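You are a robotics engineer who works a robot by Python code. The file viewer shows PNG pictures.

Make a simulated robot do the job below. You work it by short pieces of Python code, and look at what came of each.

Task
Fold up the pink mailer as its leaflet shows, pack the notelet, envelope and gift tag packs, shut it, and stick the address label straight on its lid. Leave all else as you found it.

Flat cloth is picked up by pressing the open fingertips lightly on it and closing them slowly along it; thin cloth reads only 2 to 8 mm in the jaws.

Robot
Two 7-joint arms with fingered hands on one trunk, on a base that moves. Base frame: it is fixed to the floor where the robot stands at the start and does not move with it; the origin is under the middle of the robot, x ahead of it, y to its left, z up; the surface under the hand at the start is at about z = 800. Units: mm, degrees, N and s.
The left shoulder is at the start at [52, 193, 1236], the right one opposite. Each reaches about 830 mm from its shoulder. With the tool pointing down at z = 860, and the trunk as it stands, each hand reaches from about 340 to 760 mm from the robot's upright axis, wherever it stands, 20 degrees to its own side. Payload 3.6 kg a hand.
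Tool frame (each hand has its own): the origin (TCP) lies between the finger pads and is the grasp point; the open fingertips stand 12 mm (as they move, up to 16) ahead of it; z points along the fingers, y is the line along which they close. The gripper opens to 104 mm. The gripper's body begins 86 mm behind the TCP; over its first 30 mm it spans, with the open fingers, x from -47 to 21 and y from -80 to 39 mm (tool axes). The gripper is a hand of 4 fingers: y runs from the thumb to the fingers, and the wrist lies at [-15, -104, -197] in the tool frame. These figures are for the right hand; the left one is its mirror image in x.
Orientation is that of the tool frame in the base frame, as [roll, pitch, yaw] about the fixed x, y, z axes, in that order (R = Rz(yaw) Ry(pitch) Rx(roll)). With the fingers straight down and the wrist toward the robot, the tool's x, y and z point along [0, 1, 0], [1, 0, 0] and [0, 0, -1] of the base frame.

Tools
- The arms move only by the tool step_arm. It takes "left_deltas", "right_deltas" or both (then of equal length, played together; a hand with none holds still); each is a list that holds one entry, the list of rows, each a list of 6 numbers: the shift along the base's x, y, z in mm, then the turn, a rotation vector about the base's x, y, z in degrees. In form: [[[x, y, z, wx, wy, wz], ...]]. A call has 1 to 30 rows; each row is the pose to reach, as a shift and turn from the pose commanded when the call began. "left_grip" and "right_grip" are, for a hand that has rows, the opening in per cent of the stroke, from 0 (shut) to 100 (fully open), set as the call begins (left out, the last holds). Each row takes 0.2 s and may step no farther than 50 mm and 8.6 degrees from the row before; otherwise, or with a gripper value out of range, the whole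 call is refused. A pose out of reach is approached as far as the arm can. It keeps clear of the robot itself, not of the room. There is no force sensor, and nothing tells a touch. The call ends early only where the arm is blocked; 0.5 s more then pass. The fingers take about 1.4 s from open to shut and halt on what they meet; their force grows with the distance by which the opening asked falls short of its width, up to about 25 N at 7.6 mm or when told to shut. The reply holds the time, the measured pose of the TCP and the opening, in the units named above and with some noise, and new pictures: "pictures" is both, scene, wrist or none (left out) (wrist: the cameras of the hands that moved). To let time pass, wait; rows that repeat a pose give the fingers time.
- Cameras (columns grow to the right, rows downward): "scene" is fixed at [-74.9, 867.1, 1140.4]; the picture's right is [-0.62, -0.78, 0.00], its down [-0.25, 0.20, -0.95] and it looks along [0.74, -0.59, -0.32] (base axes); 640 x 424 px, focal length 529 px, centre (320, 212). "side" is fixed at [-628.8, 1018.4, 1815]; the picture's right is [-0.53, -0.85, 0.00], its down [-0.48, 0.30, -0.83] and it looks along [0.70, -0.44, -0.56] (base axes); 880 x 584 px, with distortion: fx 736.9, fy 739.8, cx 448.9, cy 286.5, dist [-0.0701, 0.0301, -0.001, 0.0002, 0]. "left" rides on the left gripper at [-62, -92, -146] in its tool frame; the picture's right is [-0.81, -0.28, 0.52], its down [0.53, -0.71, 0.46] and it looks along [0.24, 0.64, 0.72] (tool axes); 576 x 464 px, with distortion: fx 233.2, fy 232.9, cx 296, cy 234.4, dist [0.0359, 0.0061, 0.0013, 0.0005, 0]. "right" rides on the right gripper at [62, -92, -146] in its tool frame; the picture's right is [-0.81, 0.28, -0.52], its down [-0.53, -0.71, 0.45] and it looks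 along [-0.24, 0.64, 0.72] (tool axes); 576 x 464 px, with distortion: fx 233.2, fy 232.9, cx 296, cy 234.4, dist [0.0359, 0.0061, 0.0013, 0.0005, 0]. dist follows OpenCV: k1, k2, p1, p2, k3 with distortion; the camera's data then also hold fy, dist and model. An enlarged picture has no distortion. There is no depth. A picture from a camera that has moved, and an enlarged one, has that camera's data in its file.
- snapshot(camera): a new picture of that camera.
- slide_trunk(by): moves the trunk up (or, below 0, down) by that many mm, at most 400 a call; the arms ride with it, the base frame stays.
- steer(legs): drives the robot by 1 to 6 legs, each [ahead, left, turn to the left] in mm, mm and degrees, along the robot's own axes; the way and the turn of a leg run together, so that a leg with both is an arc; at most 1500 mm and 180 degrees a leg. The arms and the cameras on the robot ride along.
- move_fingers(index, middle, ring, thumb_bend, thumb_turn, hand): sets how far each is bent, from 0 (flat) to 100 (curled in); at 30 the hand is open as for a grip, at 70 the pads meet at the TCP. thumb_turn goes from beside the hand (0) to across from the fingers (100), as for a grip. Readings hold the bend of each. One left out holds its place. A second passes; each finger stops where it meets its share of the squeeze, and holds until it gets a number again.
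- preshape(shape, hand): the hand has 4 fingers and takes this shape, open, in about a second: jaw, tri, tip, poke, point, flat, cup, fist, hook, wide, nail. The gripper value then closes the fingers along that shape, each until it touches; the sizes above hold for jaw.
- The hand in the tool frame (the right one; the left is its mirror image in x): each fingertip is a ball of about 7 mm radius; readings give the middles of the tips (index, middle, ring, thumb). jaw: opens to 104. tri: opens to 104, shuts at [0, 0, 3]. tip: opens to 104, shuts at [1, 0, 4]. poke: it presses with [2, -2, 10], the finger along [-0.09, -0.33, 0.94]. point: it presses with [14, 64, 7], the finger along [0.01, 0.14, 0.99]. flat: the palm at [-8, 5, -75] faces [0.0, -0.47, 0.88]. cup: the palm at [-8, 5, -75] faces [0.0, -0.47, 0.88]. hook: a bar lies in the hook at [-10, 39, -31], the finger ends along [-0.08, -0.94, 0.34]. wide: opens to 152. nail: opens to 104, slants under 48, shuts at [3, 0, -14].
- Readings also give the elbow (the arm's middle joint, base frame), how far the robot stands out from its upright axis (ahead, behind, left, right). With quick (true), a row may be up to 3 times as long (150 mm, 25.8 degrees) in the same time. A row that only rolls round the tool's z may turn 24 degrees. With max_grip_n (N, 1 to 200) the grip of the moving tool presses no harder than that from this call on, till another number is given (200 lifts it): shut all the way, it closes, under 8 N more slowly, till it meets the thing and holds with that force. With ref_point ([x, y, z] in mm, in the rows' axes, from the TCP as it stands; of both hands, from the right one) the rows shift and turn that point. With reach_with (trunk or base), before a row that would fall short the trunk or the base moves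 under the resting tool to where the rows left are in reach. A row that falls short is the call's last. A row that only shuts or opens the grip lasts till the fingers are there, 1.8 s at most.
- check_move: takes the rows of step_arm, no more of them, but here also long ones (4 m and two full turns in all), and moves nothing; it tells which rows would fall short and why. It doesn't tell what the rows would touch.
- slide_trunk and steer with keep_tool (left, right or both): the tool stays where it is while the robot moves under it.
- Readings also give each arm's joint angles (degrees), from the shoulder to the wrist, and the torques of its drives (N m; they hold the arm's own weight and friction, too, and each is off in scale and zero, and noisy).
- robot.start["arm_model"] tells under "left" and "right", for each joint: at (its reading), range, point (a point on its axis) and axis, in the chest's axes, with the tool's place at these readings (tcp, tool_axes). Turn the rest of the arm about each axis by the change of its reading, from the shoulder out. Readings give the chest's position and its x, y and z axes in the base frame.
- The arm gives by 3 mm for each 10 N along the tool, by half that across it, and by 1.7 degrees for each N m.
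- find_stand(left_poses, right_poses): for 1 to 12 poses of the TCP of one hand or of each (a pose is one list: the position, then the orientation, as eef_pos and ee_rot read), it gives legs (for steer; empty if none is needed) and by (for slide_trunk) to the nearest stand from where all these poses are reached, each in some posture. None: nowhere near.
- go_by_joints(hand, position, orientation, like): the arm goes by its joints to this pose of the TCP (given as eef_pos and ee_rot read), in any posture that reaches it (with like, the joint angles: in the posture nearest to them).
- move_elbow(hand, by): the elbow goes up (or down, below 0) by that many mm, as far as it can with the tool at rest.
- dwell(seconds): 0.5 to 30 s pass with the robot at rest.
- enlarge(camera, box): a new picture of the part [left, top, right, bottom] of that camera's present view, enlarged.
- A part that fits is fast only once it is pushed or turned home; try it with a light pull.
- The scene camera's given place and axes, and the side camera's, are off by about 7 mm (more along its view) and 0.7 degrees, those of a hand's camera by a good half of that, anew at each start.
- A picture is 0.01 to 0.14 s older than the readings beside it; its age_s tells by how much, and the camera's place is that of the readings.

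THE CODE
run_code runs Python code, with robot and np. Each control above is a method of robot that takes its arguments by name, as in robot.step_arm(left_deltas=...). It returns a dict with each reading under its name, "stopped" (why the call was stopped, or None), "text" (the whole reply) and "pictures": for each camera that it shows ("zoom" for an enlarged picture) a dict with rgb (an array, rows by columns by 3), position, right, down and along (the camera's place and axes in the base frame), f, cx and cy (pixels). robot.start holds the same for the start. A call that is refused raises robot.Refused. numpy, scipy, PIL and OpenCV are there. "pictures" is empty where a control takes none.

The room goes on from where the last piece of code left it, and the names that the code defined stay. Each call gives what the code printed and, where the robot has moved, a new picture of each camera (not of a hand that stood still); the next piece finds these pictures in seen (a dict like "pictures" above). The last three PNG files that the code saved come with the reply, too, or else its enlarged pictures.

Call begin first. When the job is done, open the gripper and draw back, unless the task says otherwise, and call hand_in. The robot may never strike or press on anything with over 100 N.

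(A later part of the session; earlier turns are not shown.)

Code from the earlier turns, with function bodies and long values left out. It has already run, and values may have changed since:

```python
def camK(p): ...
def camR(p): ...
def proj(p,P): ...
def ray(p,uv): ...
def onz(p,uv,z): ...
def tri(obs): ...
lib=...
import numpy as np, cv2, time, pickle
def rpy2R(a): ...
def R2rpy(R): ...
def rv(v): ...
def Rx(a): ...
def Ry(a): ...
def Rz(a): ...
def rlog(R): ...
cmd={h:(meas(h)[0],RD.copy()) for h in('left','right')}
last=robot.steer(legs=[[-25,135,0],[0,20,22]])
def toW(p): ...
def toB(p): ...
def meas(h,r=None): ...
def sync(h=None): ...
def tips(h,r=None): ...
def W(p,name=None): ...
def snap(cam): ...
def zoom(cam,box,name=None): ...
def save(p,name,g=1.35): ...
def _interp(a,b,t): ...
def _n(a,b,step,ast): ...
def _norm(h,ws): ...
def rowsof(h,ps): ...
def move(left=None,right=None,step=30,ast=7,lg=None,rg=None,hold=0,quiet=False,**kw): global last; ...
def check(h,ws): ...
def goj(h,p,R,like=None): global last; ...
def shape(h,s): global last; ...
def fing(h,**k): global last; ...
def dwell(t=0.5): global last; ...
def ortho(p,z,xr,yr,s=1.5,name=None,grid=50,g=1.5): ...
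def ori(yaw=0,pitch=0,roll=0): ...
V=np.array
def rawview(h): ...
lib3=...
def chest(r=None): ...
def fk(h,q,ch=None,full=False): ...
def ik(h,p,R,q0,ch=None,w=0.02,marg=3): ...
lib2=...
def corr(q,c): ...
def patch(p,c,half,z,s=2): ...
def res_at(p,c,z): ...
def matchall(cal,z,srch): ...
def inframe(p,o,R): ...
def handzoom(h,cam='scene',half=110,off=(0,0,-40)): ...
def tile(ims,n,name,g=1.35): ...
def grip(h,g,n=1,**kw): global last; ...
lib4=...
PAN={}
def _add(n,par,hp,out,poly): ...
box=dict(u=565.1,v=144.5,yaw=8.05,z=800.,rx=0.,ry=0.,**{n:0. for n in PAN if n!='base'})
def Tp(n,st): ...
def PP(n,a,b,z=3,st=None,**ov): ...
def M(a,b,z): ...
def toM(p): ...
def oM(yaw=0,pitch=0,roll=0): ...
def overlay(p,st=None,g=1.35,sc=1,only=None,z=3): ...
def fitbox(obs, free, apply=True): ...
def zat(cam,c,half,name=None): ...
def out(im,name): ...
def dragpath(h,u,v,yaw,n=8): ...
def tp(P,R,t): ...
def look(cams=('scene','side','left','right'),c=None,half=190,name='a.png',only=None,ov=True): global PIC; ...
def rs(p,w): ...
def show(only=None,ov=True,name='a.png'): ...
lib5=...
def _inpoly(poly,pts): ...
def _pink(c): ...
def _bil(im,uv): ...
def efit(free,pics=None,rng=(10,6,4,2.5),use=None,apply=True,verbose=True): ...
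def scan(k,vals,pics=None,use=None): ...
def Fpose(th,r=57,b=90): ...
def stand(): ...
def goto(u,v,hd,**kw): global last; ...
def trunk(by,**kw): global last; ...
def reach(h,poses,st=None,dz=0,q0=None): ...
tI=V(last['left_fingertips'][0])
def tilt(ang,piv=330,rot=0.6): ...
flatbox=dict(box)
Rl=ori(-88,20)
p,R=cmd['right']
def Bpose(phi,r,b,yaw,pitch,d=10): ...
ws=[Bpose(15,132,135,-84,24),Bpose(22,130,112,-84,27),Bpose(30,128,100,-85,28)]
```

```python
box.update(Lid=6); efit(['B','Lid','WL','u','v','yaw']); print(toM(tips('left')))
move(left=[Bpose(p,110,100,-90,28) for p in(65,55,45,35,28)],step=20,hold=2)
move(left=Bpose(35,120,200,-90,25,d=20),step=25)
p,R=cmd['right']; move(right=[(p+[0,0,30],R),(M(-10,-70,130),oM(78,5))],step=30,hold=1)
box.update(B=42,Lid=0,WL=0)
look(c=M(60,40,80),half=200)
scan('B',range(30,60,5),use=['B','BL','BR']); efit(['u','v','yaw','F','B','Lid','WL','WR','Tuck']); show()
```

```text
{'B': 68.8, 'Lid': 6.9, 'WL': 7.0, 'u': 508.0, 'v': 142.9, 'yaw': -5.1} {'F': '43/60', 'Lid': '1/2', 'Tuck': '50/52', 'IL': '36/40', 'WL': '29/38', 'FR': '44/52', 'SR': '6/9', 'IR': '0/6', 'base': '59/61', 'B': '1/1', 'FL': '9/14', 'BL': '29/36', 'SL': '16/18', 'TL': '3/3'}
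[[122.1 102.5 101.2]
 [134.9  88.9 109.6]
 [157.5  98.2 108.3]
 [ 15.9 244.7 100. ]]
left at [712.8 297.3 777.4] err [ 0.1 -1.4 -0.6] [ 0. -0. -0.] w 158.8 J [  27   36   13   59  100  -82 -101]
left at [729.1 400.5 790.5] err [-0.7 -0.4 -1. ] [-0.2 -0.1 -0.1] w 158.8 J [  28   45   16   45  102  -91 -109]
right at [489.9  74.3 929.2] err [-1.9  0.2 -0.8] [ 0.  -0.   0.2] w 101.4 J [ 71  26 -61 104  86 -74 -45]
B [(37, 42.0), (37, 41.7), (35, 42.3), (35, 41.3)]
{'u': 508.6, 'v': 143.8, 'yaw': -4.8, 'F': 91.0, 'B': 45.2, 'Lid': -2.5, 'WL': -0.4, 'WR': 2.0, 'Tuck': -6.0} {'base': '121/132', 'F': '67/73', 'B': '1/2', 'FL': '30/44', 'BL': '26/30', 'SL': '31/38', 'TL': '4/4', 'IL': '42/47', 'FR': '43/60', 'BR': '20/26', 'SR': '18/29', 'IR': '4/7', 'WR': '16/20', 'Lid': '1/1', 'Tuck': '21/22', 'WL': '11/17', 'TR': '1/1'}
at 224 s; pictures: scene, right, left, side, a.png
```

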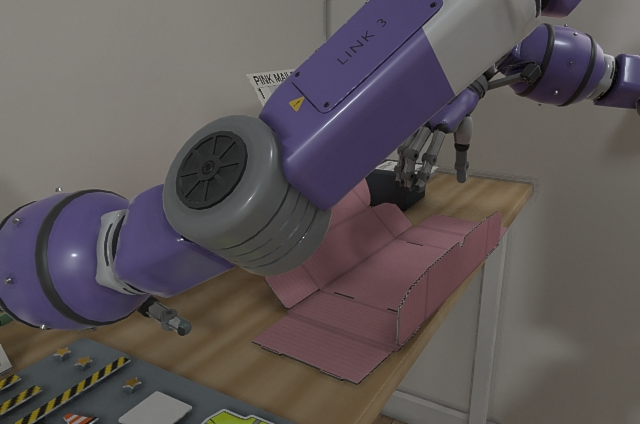

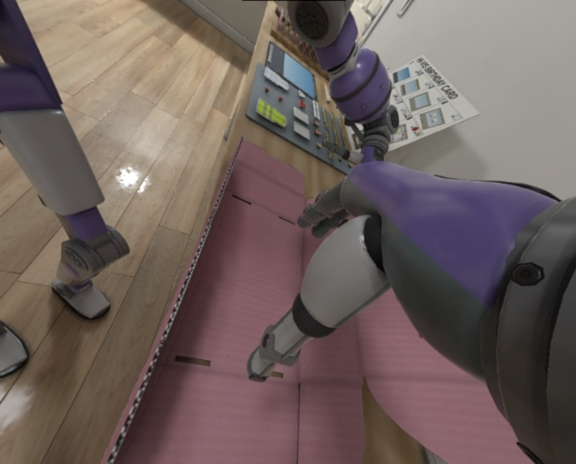

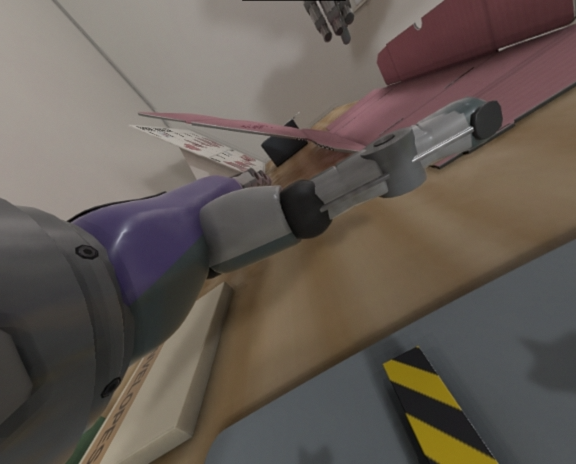

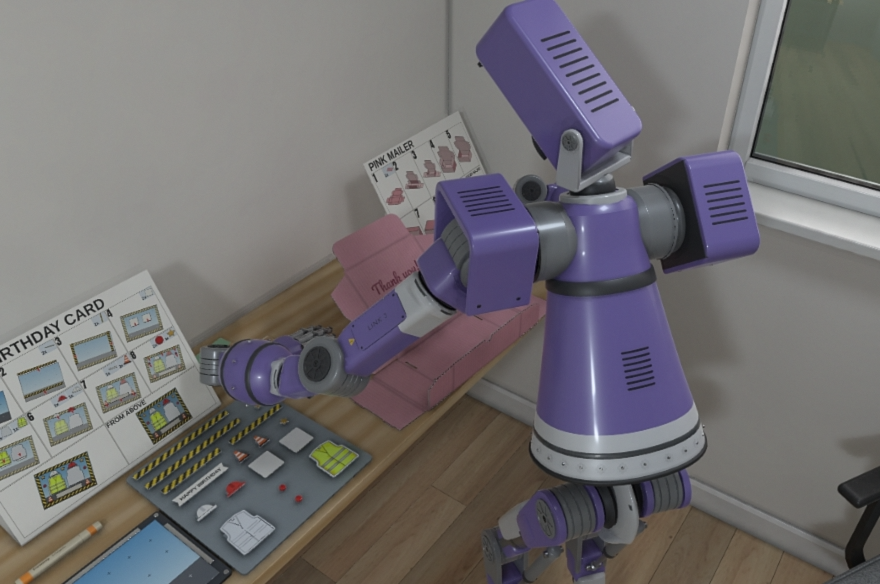

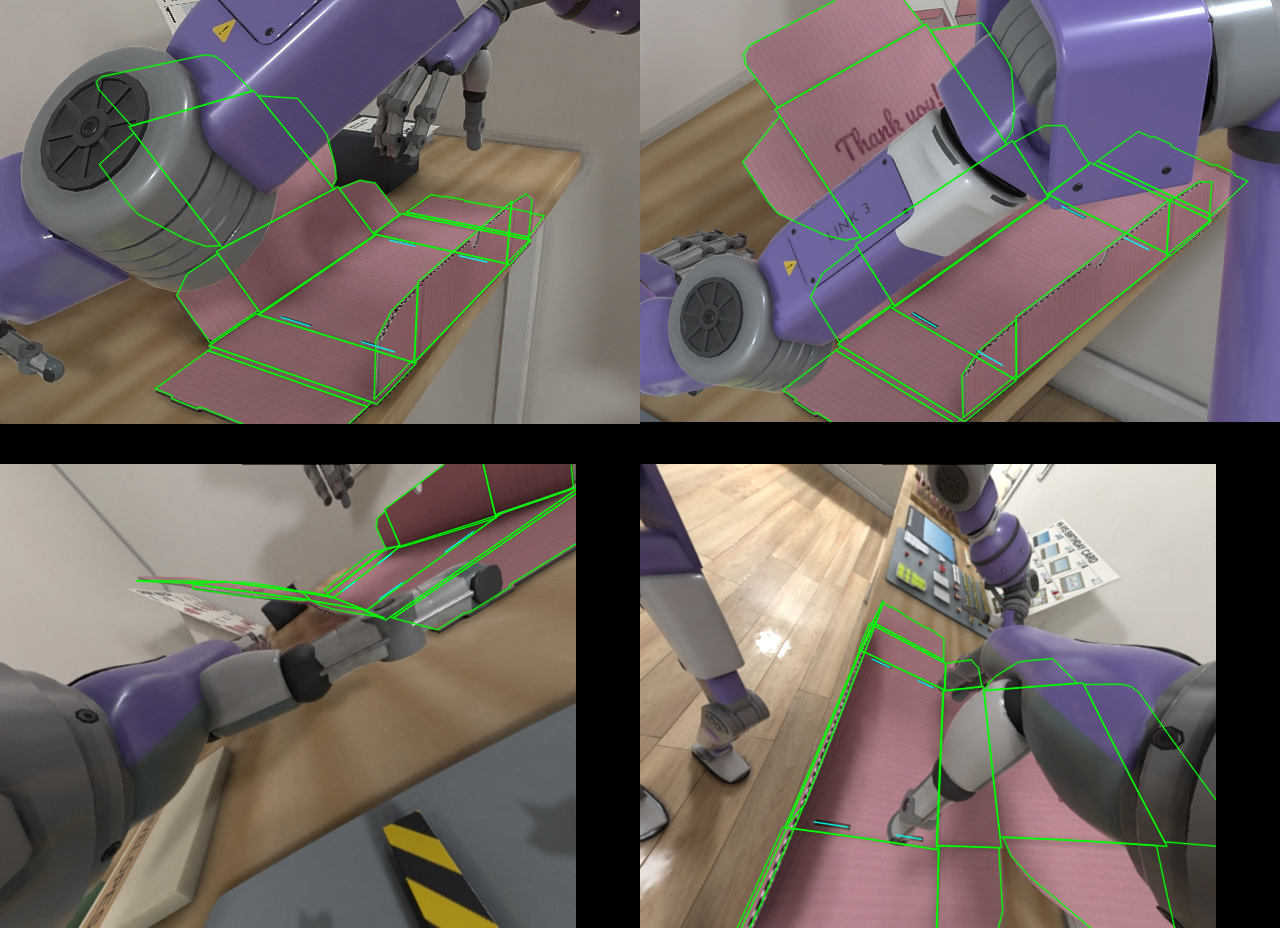

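```python
move(left=tp(M(130,230,100),oM(-85,22),tI),right=(M(-10,-150,140),oM(80,5)),step=30)
goto(115,170,-5,keep_tool='both')
shape('right','flat'); fing('right',index=8,middle=10,ring=8,thumb_turn=0,thumb_bend=20); dwell(2)
print(last['right_fingertips']); tR=V(last['right_fingertips'][1])
move(right=tp(M(8,-85,70),oM(90,0),tR),hold=1)
print(toM(tips('right')))
for z in(30,16,12,9,6,3):
    move(right=tp(M(8,-85,z),oM(90,0),tR),step=14,hold=1,quiet=True)
    print(z,toM(tips('right'))[:,2],last['right_joint torques'],last['right_bend'])
look(c=M(30,0,60),half=200)
```

```text
left at [666.1 439.4 838.6] err [-2.7 -2.6 -3.1] [-0.1 -0.   0.1] w 159.2 J [ -3  43  36  80 107 -84 -93]
right at [485.8  -6.7 940.6] err [-0.4 -1.9  0.6] [ 0.2 -0.1  0.2] w 101.4 J [ 73  32 -57  96  95 -81 -59]
stand [115.6 166.7 -14.6] None [('cut short', 'leg 2')]
right flat [1.0, 3.0, 4.0, 34.0, 19.0] [[12.2, 94.5, -22.2], [-10.9, 102.1, -15.3], [-32.1, 92.5, -19.3], [46.8, 51.5, -44.9]]
right [6.0, 6.0, 8.0, 33.0, 2.0] [[9.7, 88.5, -15.7], [-10.3, 96.2, -10.2], [-30.9, 88.7, -15.2], [95.6, 13.4, -61.0]]
[[9.7, 88.5, -15.7], [-10.3, 96.2, -10.2], [-30.9, 88.7, -15.2], [108.1, -35.4, -84.3]]
right at [491.5 -36.5 859.5] err [ 0.3  0.  -0.3] [0.  0.4 0.2] w 158.2 J [ 64  43 -57  98  89 -71 -61]
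[[ -11.9  -92.7   75.3]
 [   8.1  -84.9   69.6]
 [  28.7  -92.3   74.5]
 [-109.4 -216.9  144.6]]
30 [ 35.3  29.7  34.6 105.3] [12.23, 3.69, 4.24, 6.85, 0.54, 0.24, -0.07] [6.0, 6.0, 8.0, 23.0, 2.0]
16 [21.4 15.8 20.7 91.4] [12.05, 3.11, 3.73, 7.1, 0.44, 0.32, -0.04] [6.0, 6.0, 8.0, 23.0, 2.0]
12 [17.1 11.4 16.3 87.5] [12.14, 2.95, 4.11, 6.66, 0.62, 0.23, -0.08] [6.0, 6.0, 8.0, 23.0, 2.0]
9 [16.  10.3 15.2 86.4] [11.91, 3.11, 3.78, 6.64, 0.52, 0.26, -0.07] [6.0, 6.0, 8.0, 23.0, 2.0]
6 [13.5  9.8 12.8 83.7] [12.4, 2.91, 3.41, 6.98, 0.4, 0.16, -0.02] [6.0, 6.0, 8.0, 23.0, 2.0]
3 [13.2  7.1 12.7 81. ] [10.48, 4.73, 2.18, 4.07, -0.6, -0.16, -0.13] [6.0, 8.0, 8.0, 23.0, 2.0]
at 242 s; pictures: scene, right, left, side, a.png
```

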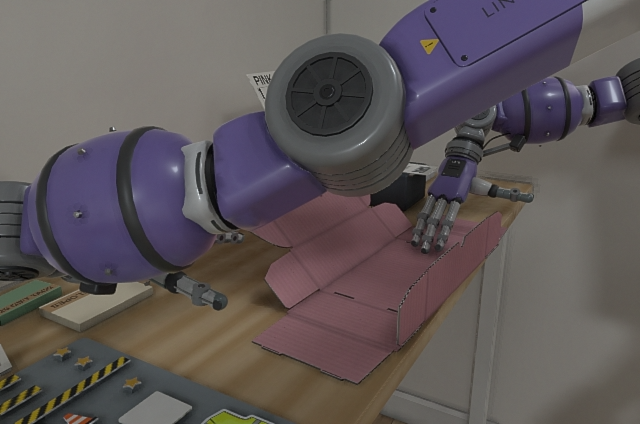

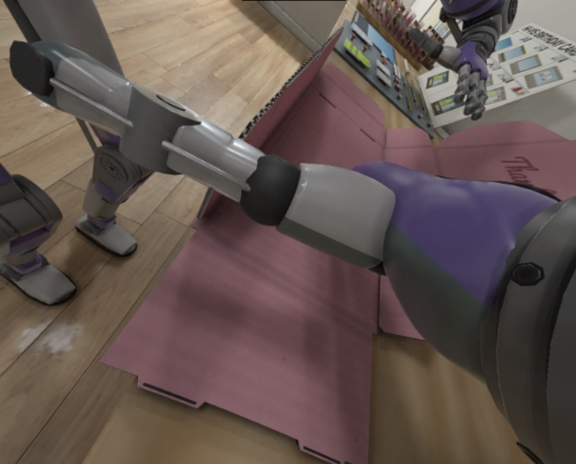

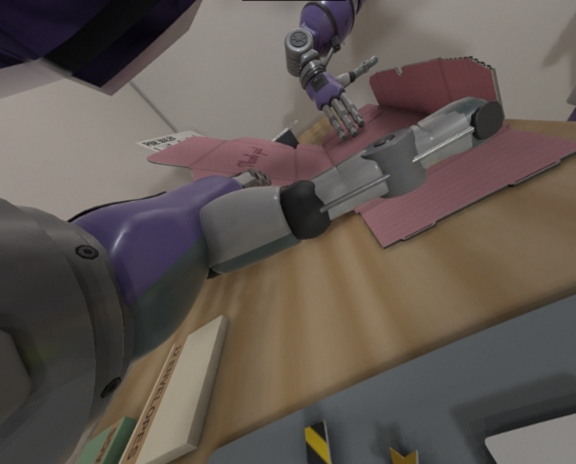

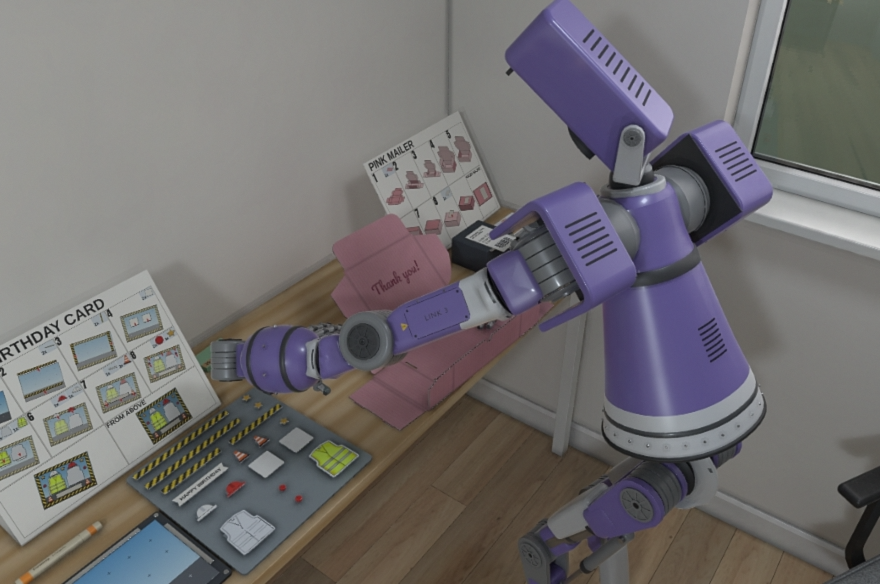

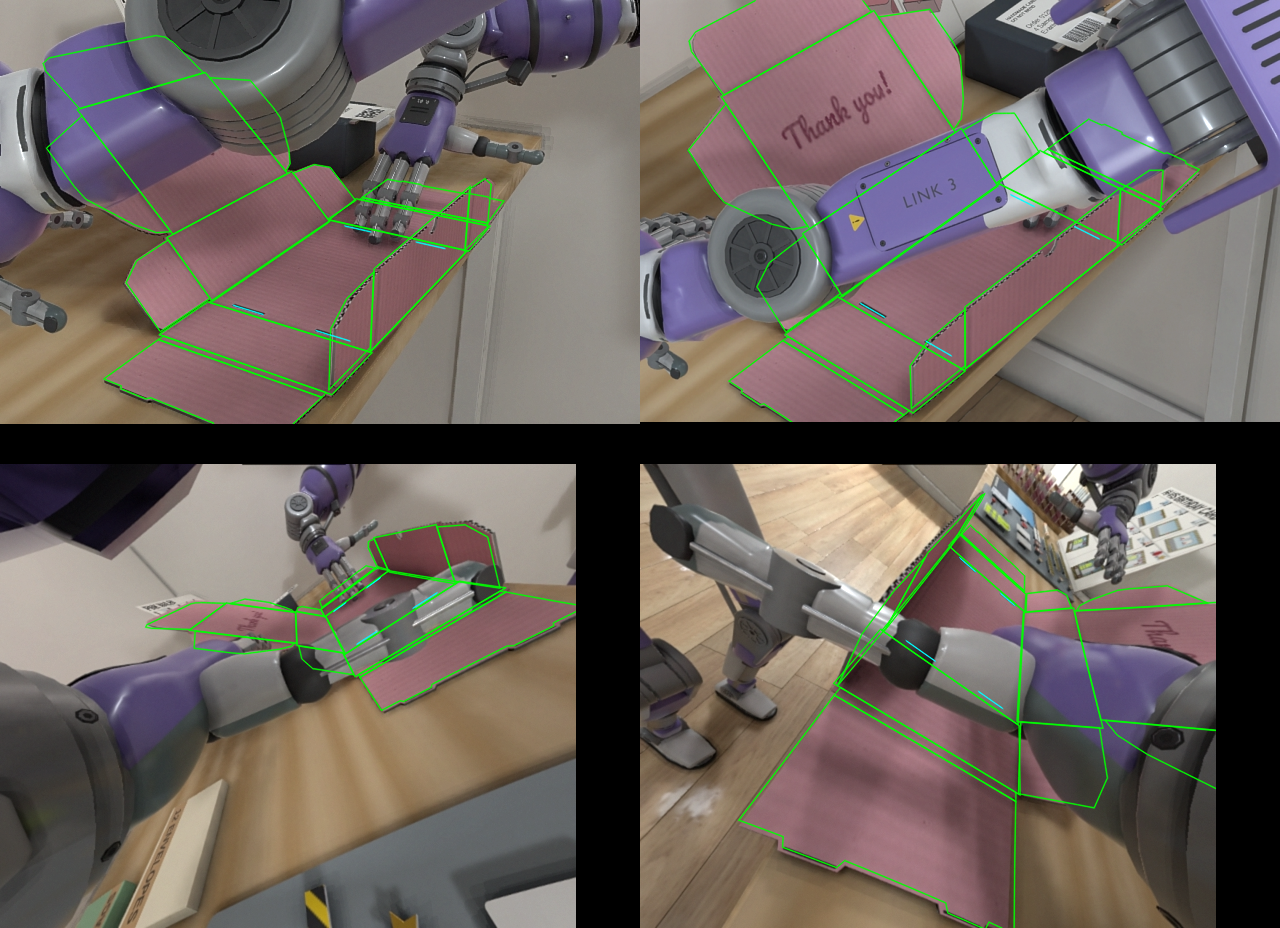

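```python
efit(['u','v','yaw','F','B','Lid'])
def Bpose2(phi,r=64,b=88,yaw=-95,pitch=25,d=9):
    R0=oM(yaw,pitch); ax=R0@V([0,.766,.643]); roll=-np.clip((phi-45)*0.8,0,40)
    return tp(PP('B',76.5+r,b,1.5-d,B=phi),rv(ax*roll)@R0,tI)
move(right=tp(M(8,-85,0),oM(90,0),tR),quiet=True)
move(left=[Bpose2(38,80,215,-88,22,14)],step=25)
move(left=[Bpose2(38,76,140,-88,22,12),Bpose2(38,68,88,-90,22,10)],step=20,hold=1)
print(toM(tips('left')))
ok=move(left=[Bpose2(p,yaw=-90-(p-38)*.1) for p in range(45,106,6)],step=12,hold=2)
box.update(B=98,Lid=0,Tuck=0)
look(c=M(30,0,110),half=210)
print(toM(tips('left')),toM(tips('right')))
```

```text
{'u': 508.6, 'v': 144.0, 'yaw': -4.7, 'F': 90.0, 'B': 44.4, 'Lid': -0.3} {'base': '84/96', 'F': '65/87', 'B': '0/1', 'FL': '34/58', 'BL': '41/51', 'SL': '27/41', 'TL': '5/6', 'IL': '85/95', 'WL': '36/55', 'FR': '33/42', 'BR': '43/54', 'SR': '23/32', 'IR': '18/20', 'WR': '29/34', 'Lid': '1/1', 'Tuck': '29/39', 'TR': '2/2'}
!! None [('left hand out of reach, approached as far as the arm can', 'row 1 (row 1: the arm is stretched; short by 13.0 mm and 0.0 degrees)')]
left at [674.1 422.1 832.9] err [0. 0. 0.] [0. 0. 0.] w 159.2 J [  70   38   -8   13   84  -99 -120]
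!! None [('left hand out of reach, approached as far as the arm can', 'row 4 (row 4: the arm is stretched; short by 10.0 mm and 0.0 degrees)')]
left at [675.7 372.7 797.2] err [0. 0. 0.] [0. 0. 0.] w 159.2 J [  71   32   -8    9   82  -94 -123]
[[138.8 161.5  56.3]
 [162.2 150.9  55.7]
 [184.6 161.1  55.4]
 [ 37.7 302.4  62.2]]
left at [556.4 307.8 814. ] err [-0.6  1.1 -0. ] [ 0.5 -0.2 -0.1] w 155.1 J [  44   32   -7   54   93 -102  -65]
[[ 61.8  88.   70.2]
 [ 86.3  78.8  50.8]
 [103.1  90.   36.8]
 [-15.2 225.1 133.4]] [[ -12.8  -93.1   10.2]
 [   5.7  -83.7    7.8]
 [  27.8  -92.6    9.7]
 [-110.1 -219.6   78.1]]
at 250 s; pictures: scene, left, side, a.png
```

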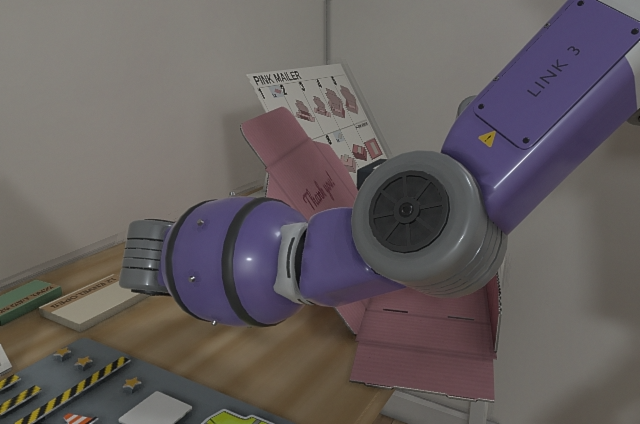

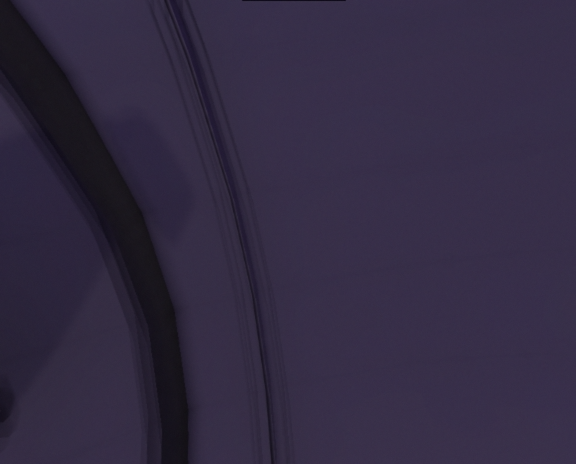

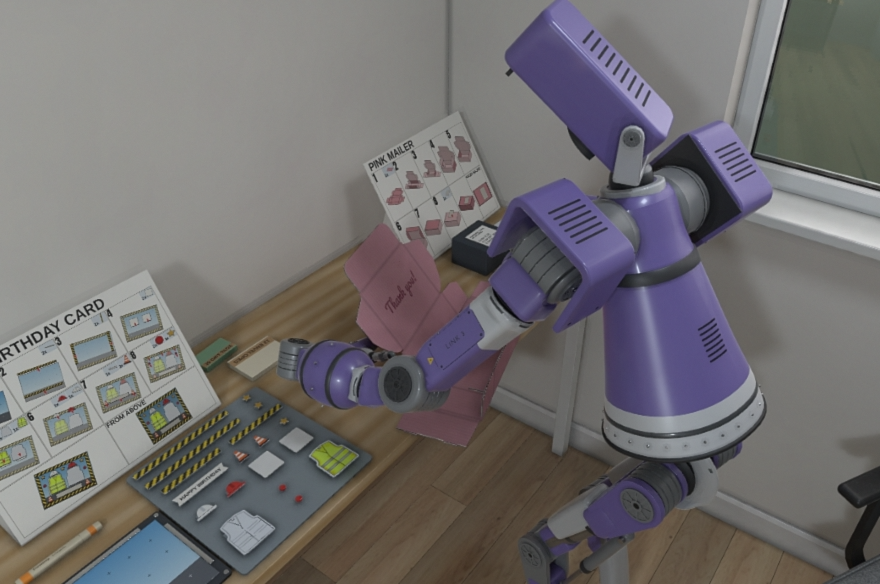

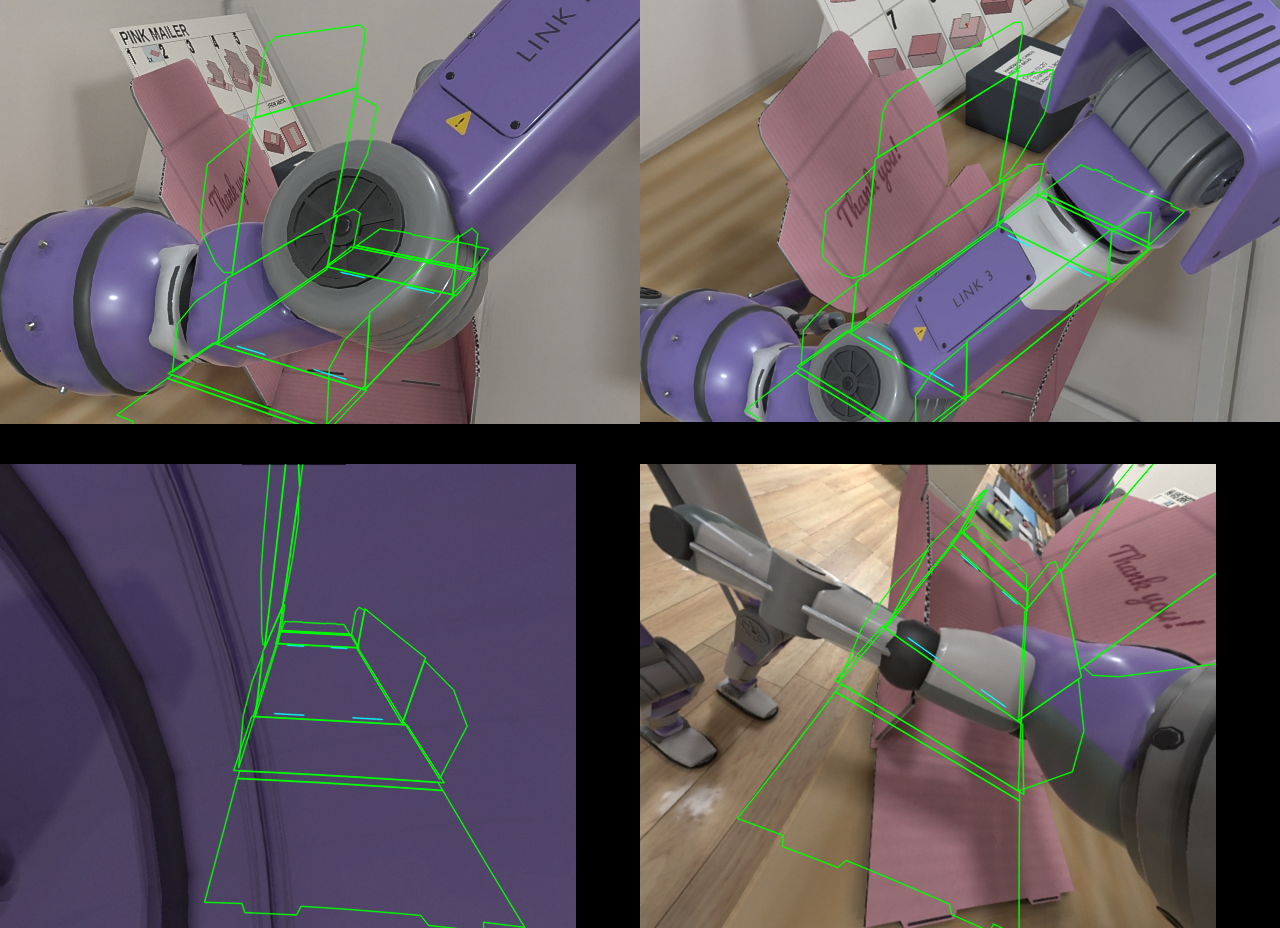

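```python
sc=snap('scene'); sd=snap('side')
box.update(yaw=18,u=465,v=140,B=60)
fitbox([(sc,('IL',71,265),(350,380)),(sc,('IL',-71,265),(494,400)),(PIC['right'],('IR',71,-265),(432,426)),(PIC['right'],('SR',-78,-189),(233,278)),(sd,('IL',71,265),(397,429)),(sd,('IL',-71,265),(466,446)),(PIC['side'],('WL',268,168),(140,243)),(PIC['side'],('Tuck',296,102.5),(148,183))],['u','v','yaw','B'])
del PIC['left']; PIC['sc']=sc
efit(['u','v','yaw','F','B','Lid','z','rx','ry']); show()
print(toM(tips('left')),toM(tips('right')))
for k in[(-76,119),(76,119),(76,-119),(-76,-119)]: print(k,PP('base',*k))
```

```text
{'u': 473.7, 'v': 139.0, 'yaw': 15.9, 'B': 58.8} res [-0.8 -0.5  1.   0.4  9.4 -0.5 -1.8 -0.4 -1.  -1.7  0.3  0.1 -3.4  2.6  3.2 -1.1]
{'u': 473.9, 'v': 138.0, 'yaw': 15.7, 'F': 91.3, 'B': 58.9, 'Lid': 0.2, 'z': 800.1, 'rx': -0.1, 'ry': -0.1} {'base': '90/96', 'Lid': '1/1', 'Tuck': '44/56', 'BL': '34/36', 'SL': '29/31', 'WL': '17/27', 'WR': '19/31', 'F': '22/22', 'B': '0/2', 'FL': '10/10', 'BR': '24/25', 'IL': '57/57', 'FR': '10/15', 'SR': '3/3', 'TR': '1/1', 'IR': '10/16', 'TL': '2/2'}
[[123.6  57.2  70.2]
 [143.4  40.1  50.8]
 [163.   44.7  36.8]
 [ 99.3 212.5 133.4]] [[  -9.5  -86.5   10.2]
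 [  11.2  -84.2    7.8]
 [  28.7 -100.2    9.7]
 [-144.8 -171.1   78.1]]
(-76, 119) [368.5 232.  802.7]
(76, 119) [514.8 273.2 803. ]
(76, -119) [579.4  44.1 803.5]
(-76, -119) [433.1   2.9 803.2]
at 250 s; pictures: a.png
```

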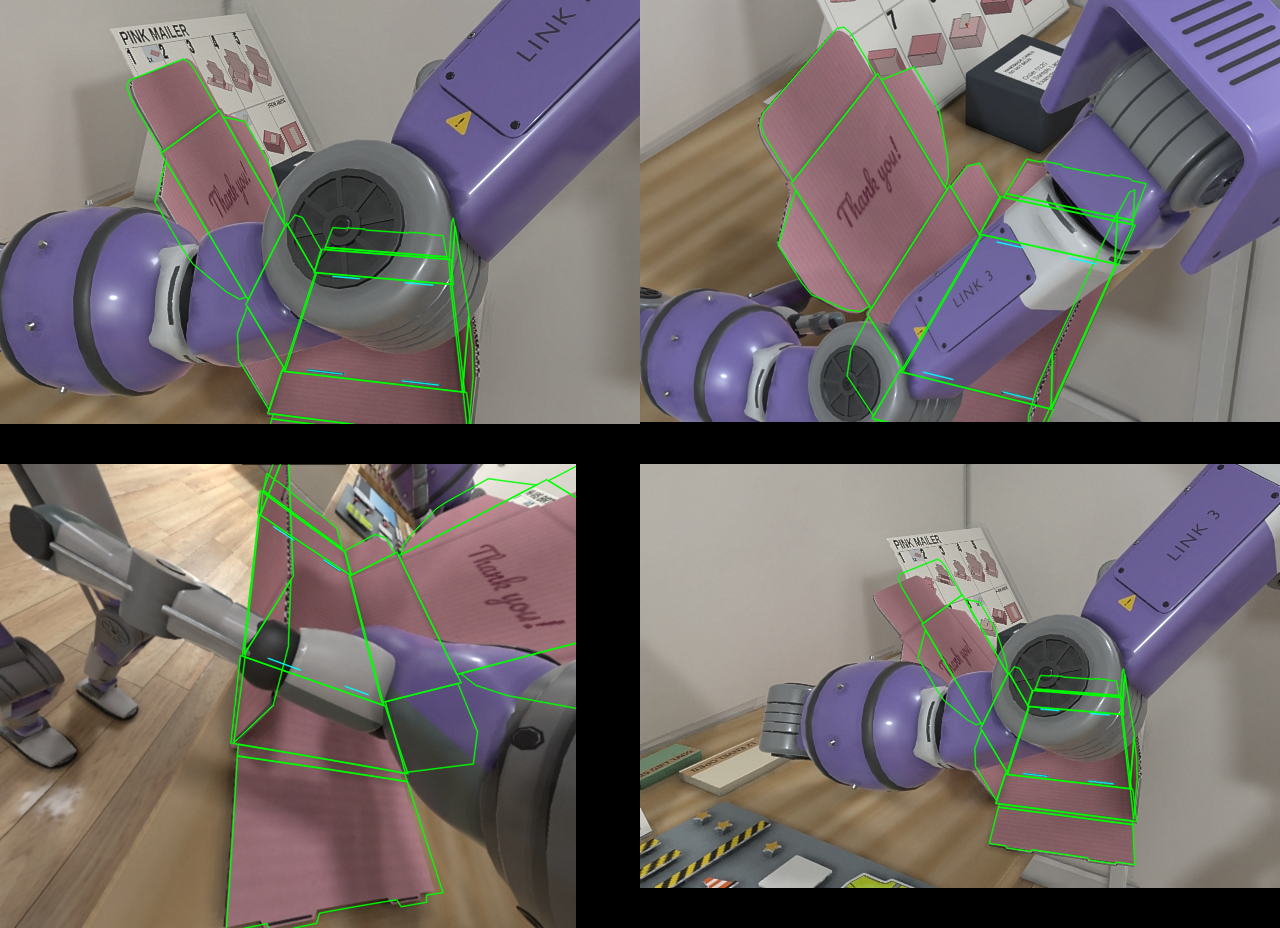

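```python
_move=move
def move(*a,**k):
    soft=k.pop('soft',False)
    ok=_move(*a,**k)
    if not ok and not soft: raise RuntimeError('move fell short')
    return ok
p,R=cmd['left']
move(left=[(p+[40,15,-8],rv((R@V([0,.766,.643]))*20)@R),tp(V([640,370,865]),ori(-80,22),tI),tp(V([560,420,950]),ori(-60,15),tI)],step=25,hold=1)
box.update(B=50)
look(c=M(30,0,80),half=220)
efit(['u','v','yaw'],use=['base','SL','IL','SR','IR','F','FL','FR'],rng=(20,10,6,4,2.5));scan('B',range(40,62,4),use=['B','BL','BR','Lid','WL','WR','Tuck']);efit(['u','v','yaw','F','B','Lid']);show()
```

```text
left at [529.  502.7 903.4] err [1.9 2.  1.6] [0.7 0.3 0.1] w 159.6 J [ -7  42  43 102  97 -79 -67]
{'u': 471.0, 'v': 138.4, 'yaw': 17.1} {'base': '43/57', 'SL': '18/22', 'IL': '38/42', 'SR': '5/7', 'F': '40/41', 'FL': '11/15', 'FR': '19/31', 'IR': '26/27'}
B [(163, 41.9), (120, 43.0), (117, 43.3), (10, 53.7)]
{'u': 471.6, 'v': 138.7, 'yaw': 17.1, 'F': 90.5, 'B': 44.1, 'Lid': -2.6} {'base': '41/57', 'B': '0/1', 'Lid': '1/4', 'Tuck': '54/61', 'BL': '33/42', 'SL': '15/22', 'TL': '4/4', 'IL': '39/42', 'WL': '27/43', 'BR': '41/45', 'SR': '9/11', 'WR': '27/34', 'F': '40/40', 'FL': '8/16', 'FR': '18/33', 'TR': '2/2', 'IR': '19/25'}
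at 254 s; pictures: scene, left, side, a.png
```

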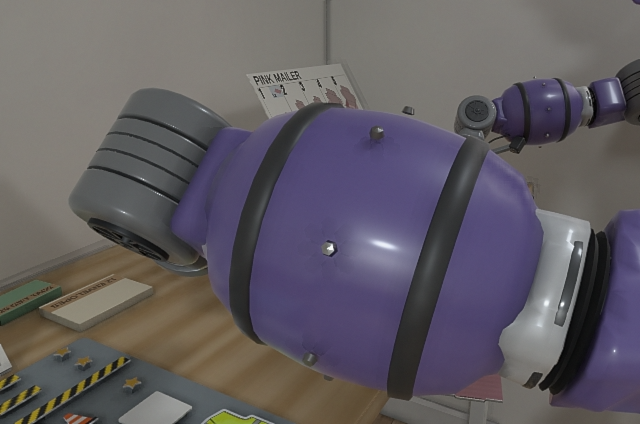

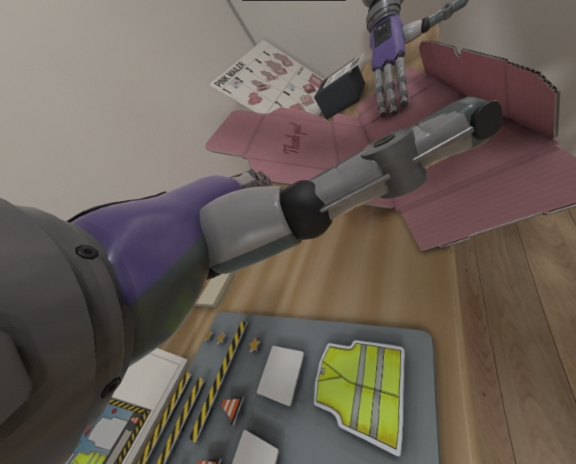

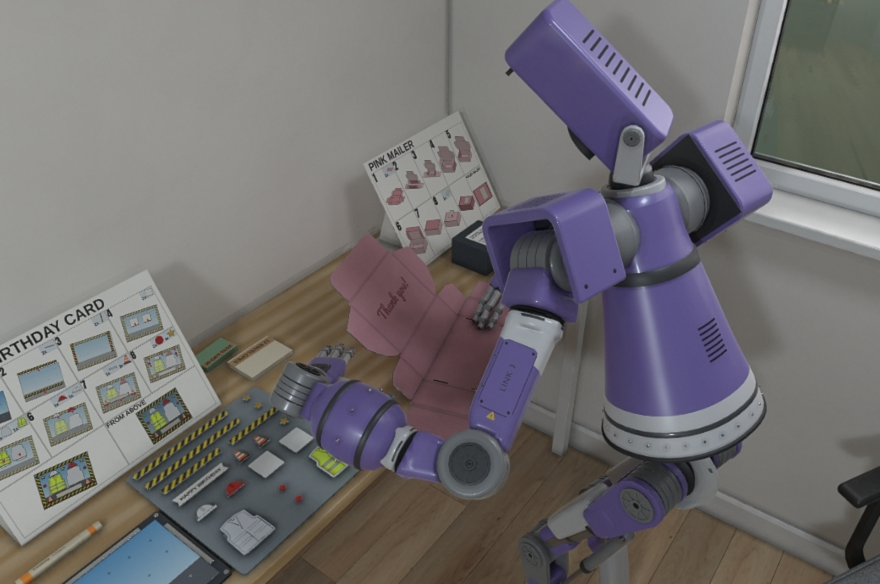

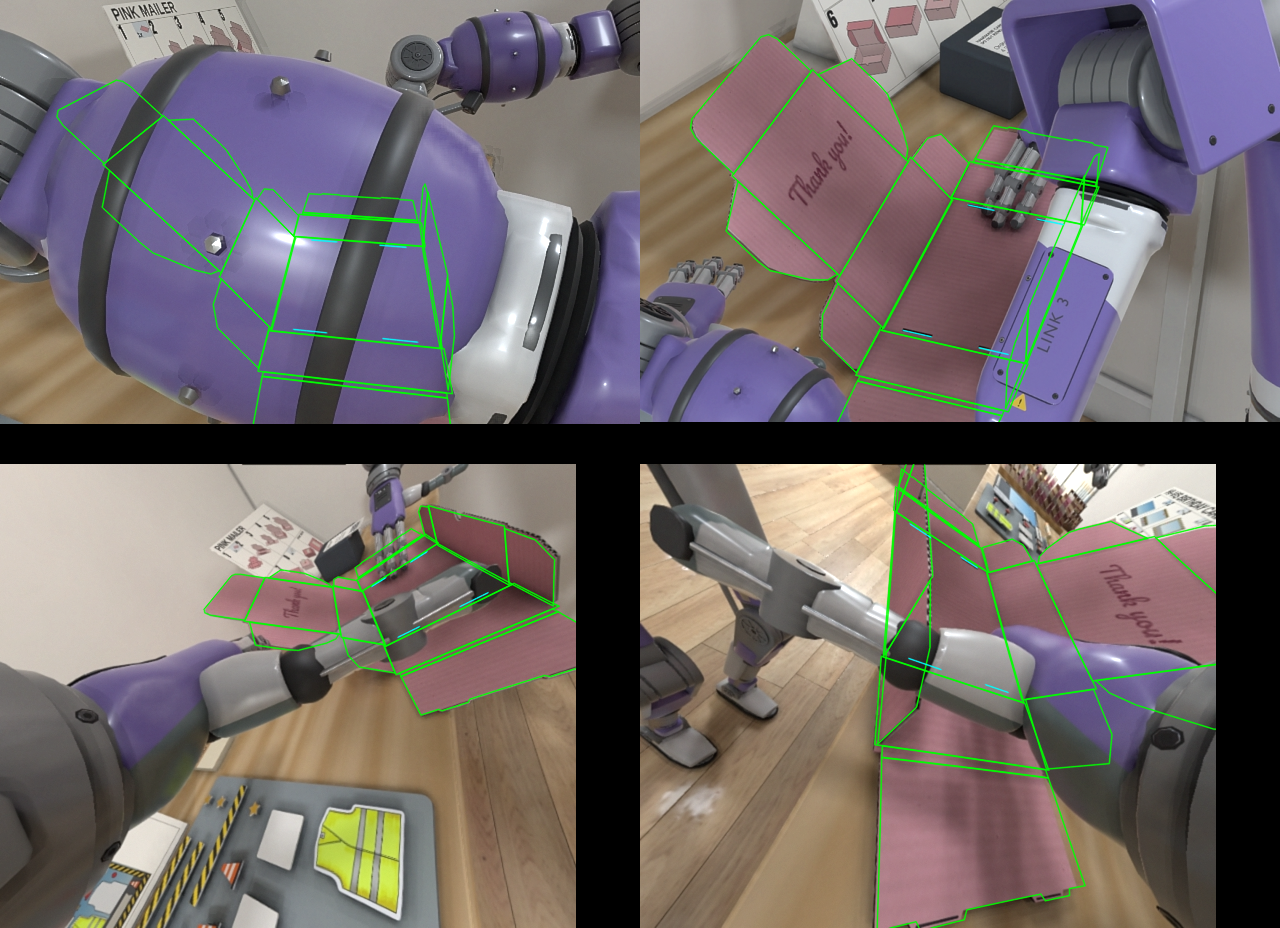

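```python
lib6=r'''
def handcaps(h,pose=None,ft=None):
    p,R=pose or meas(h); sx=1 if h=='right' else -1
    ft=V(last[h+'_fingertips'] if ft is None else ft,float)*[sx,1,1]; caps=[]
    fl=V([-15,-68,-149.]);wr=V([-15,-104,-197.])
    for i,(m,L) in enumerate([((8,36,-76),79.5),((-10,40,-74),86),((-27,38,-78),81.5)]):
        m=V(m,float);l=L*V([.5,.3,.2]);d=ft[i]-m;D=min(np.hypot(d[1],d[2]),L-1e-3)
        qs=np.linspace(0,1.9,200);e=l[0]+l[1]*np.exp(1j*qs)+l[2]*np.exp(1.7j*qs);k=np.argmin(abs(abs(e)-D));q=qs[k]
        a0=np.arctan2(d[2],d[1])-np.angle(e[k]);j1=l[0]*np.exp(1j*a0);j2=j1+l[1]*np.exp(1j*(a0+q))
        P1=m+[d[0]*.5,j1.real,j1.imag];P2=m+[d[0]*.8,j2.real,j2.imag];n='imr'[i]
        caps+=[(n+'1',m,P1,9,9),(n+'2',P1,P2,9,8),(n+'3',P2,ft[i],7.5,7),('palm',m+[0,-3,-4],V([m[0]*.8-5,-45,-122.]),13,22)]
    tb=V([3,-29,-92.]);d=ft[3]-tb;D=np.linalg.norm(d);u=d/D;side=np.cross(u,V([1.,0,0]) if abs(u[0])<.7 else V([0,.5,-.85]));side=side/np.linalg.norm(side)
    if side[1]>0: side=-side
    bow=np.sqrt(max(101**2-D*D,0))*.4
    b1=tb+d*.46+side*bow*.85;b2=tb+d*.81+side*bow*.7
    caps+=[('t1',tb,b1,15,11),('t2',b1,b2,8,9),('t3',b2,ft[3],7.5,7.5),('flange',fl+[0,6,8],fl,40,40),('wrist',wr+[0,6,8],wr,48,48),('cam',V([62,-92,-146.]),V([66,-102,-158.]),16,16)]
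    return [(n,p+R@(a*[sx,1,1]),p+R@(b*[sx,1,1]),r1,r2) for n,a,b,r1,r2 in caps]
def clear(h,pose=None,ft=None,st=None,lim=12,skip=(),ret=False):
    st=st or box;caps=handcaps(h,pose,ft);res={}
    t=np.linspace(0,1,9)[:,None]
    X=np.concatenate([a+(b-a)*t for n,a,b,r1,r2 in caps]);r=np.concatenate([(r1+(r2-r1)*t)[:,0] for n,a,b,r1,r2 in caps]);nm=[c[0] for c in caps for _ in range(9)]
    ds={'table':np.where(X[:,0]>432,X[:,2]-800,np.hypot(432-X[:,0],np.maximum(X[:,2]-800,0)))-r}
    for n,q in PAN.items():
        if n in skip: continue
        R,tt=Tp(n,st);L=(X-tt)@R;P=q['poly'];d2=np.full(len(L),1e9)
        for i in range(len(P)):
            A_,B_=P[i],P[(i+1)%len(P)];s=np.clip((L[:,:2]-A_)@(B_-A_)/((B_-A_)@(B_-A_)),0,1);d2=np.minimum(d2,np.linalg.norm(L[:,:2]-A_-s[:,None]*(B_-A_),axis=1))
        d2[_inpoly(P,L[:,:2])]=0
        ds[n]=np.hypot(d2,np.maximum(abs(L[:,2]-1.5)-1.5,0))-r
    for n,d in ds.items():
        for k in np.argsort(d):
            if d[k]>lim: break
            res.setdefault((n,nm[k]),round(float(d[k])))
    if ret: return res
    return ' '.join('%s-%s:%d'%(a,b,v) for (a,b),v in sorted(res.items(),key=lambda x:x[1]))
def hh(pl,pr,fl=None,fr=None):
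    t=np.linspace(0,1,7)[:,None];o=[]
    for h,p,f in(('left',pl,fl),('right',pr,fr)):
        caps=handcaps(h,p,f);o.append((np.concatenate([a+(b-a)*t for n,a,b,r1,r2 in caps]),np.concatenate([(r1+(r2-r1)*t)[:,0] for n,a,b,r1,r2 in caps]),[c[0] for c in caps for _ in range(7)]))
    D=np.linalg.norm(o[0][0][:,None]-o[1][0][None],axis=2)-o[0][1][:,None]-o[1][1][None];i,j=np.unravel_index(D.argmin(),D.shape)
    return o[0][2][i],o[1][2][j],round(float(D[i,j]))
def drawhand(im,p,h):
    im=np.ascontiguousarray(im)
    for n,a,b,r1,r2 in handcaps(h):
        uv=proj(p,[a,b]);cv2.line(im,tuple(uv[0].astype(int)),tuple(uv[1].astype(int)),(255,255,0),1)
        for x,u_,r in((a,uv[0],r1),(b,uv[1],r2)): cv2.circle(im,tuple(u_.astype(int)),int(r*p['f']/((x-p['position'])@p['along'])),(0,255,255),1)
    return im
'''
exec(lib6)
open('lib.py','w').write(lib+lib2+lib3+lib4+lib5+lib6)
p,R=cmd['right']
move(right=[(p+[0,0,25],R),(p+[-10,-20,150],R)],step=25,left=((450,560,960),ori(-35,10)))
shape('right','jaw')
goto(45,170,-5)
move(right=(M(-76.5,-50,120),oM(0,5)),left=((400,560,1000),ori(-20,10)),rg=50,hold=1)
look(c=M(-20,0,100),half=200)
efit(['u','v','yaw','F','B','Lid'])
tile([drawhand(overlay(PIC[k]),PIC[k],'right') for k in('scene','side','left')],2,'a.png',1)
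```

```text
left at [450.  560.5 959.4] err [ 0.   0.5 -0.6] [ 0.   0.2 -0.2] w 159.6 J [-24  30  68 120  92 -79 -46]
right at [483.5 -57.7 940.5] err [ 1.9 -1.2  0.7] [-0.1  0.   0.2] w 158.2 J [ 69  49 -52 106  95 -78 -55]
right jaw [30.0, 29.0, 28.0, 25.0, 93.0] [[6.4, 57.7, 3.4], [-10.9, 60.1, 2.4], [-27.2, 61.5, -1.2], [5.6, -60.3, 0.2]]
stand [ 41.8 173.8  -4.9] None []
left at [400.2 557.8 999.4] err [ 0.2 -2.2 -0.6] [ 0.3 -0.1 -0. ] w 159.6 J [-16  42  56 129  78 -72 -18]
right at [414.   67.5 920.1] err [ 0.7 -0.9  0.1] [ 0.3 -0.2 -0. ] w 52.0 J [ 45  43 -51 140  18 -82  47]
{'u': 471.7, 'v': 138.2, 'yaw': 17.1, 'F': 90.9, 'B': 43.0, 'Lid': -1.2} {'base': '157/167', 'B': '2/3', 'Lid': '0/6', 'Tuck': '92/102', 'BL': '47/61', 'SL': '16/21', 'TL': '3/3', 'IL': '26/35', 'WL': '32/54', 'BR': '72/72', 'SR': '32/40', 'TR': '2/2', 'IR': '5/15', 'WR': '41/51', 'F': '32/34', 'FL': '18/19', 'FR': '16/26'}
at 263 s; pictures: scene, right, left, side, a.png
```

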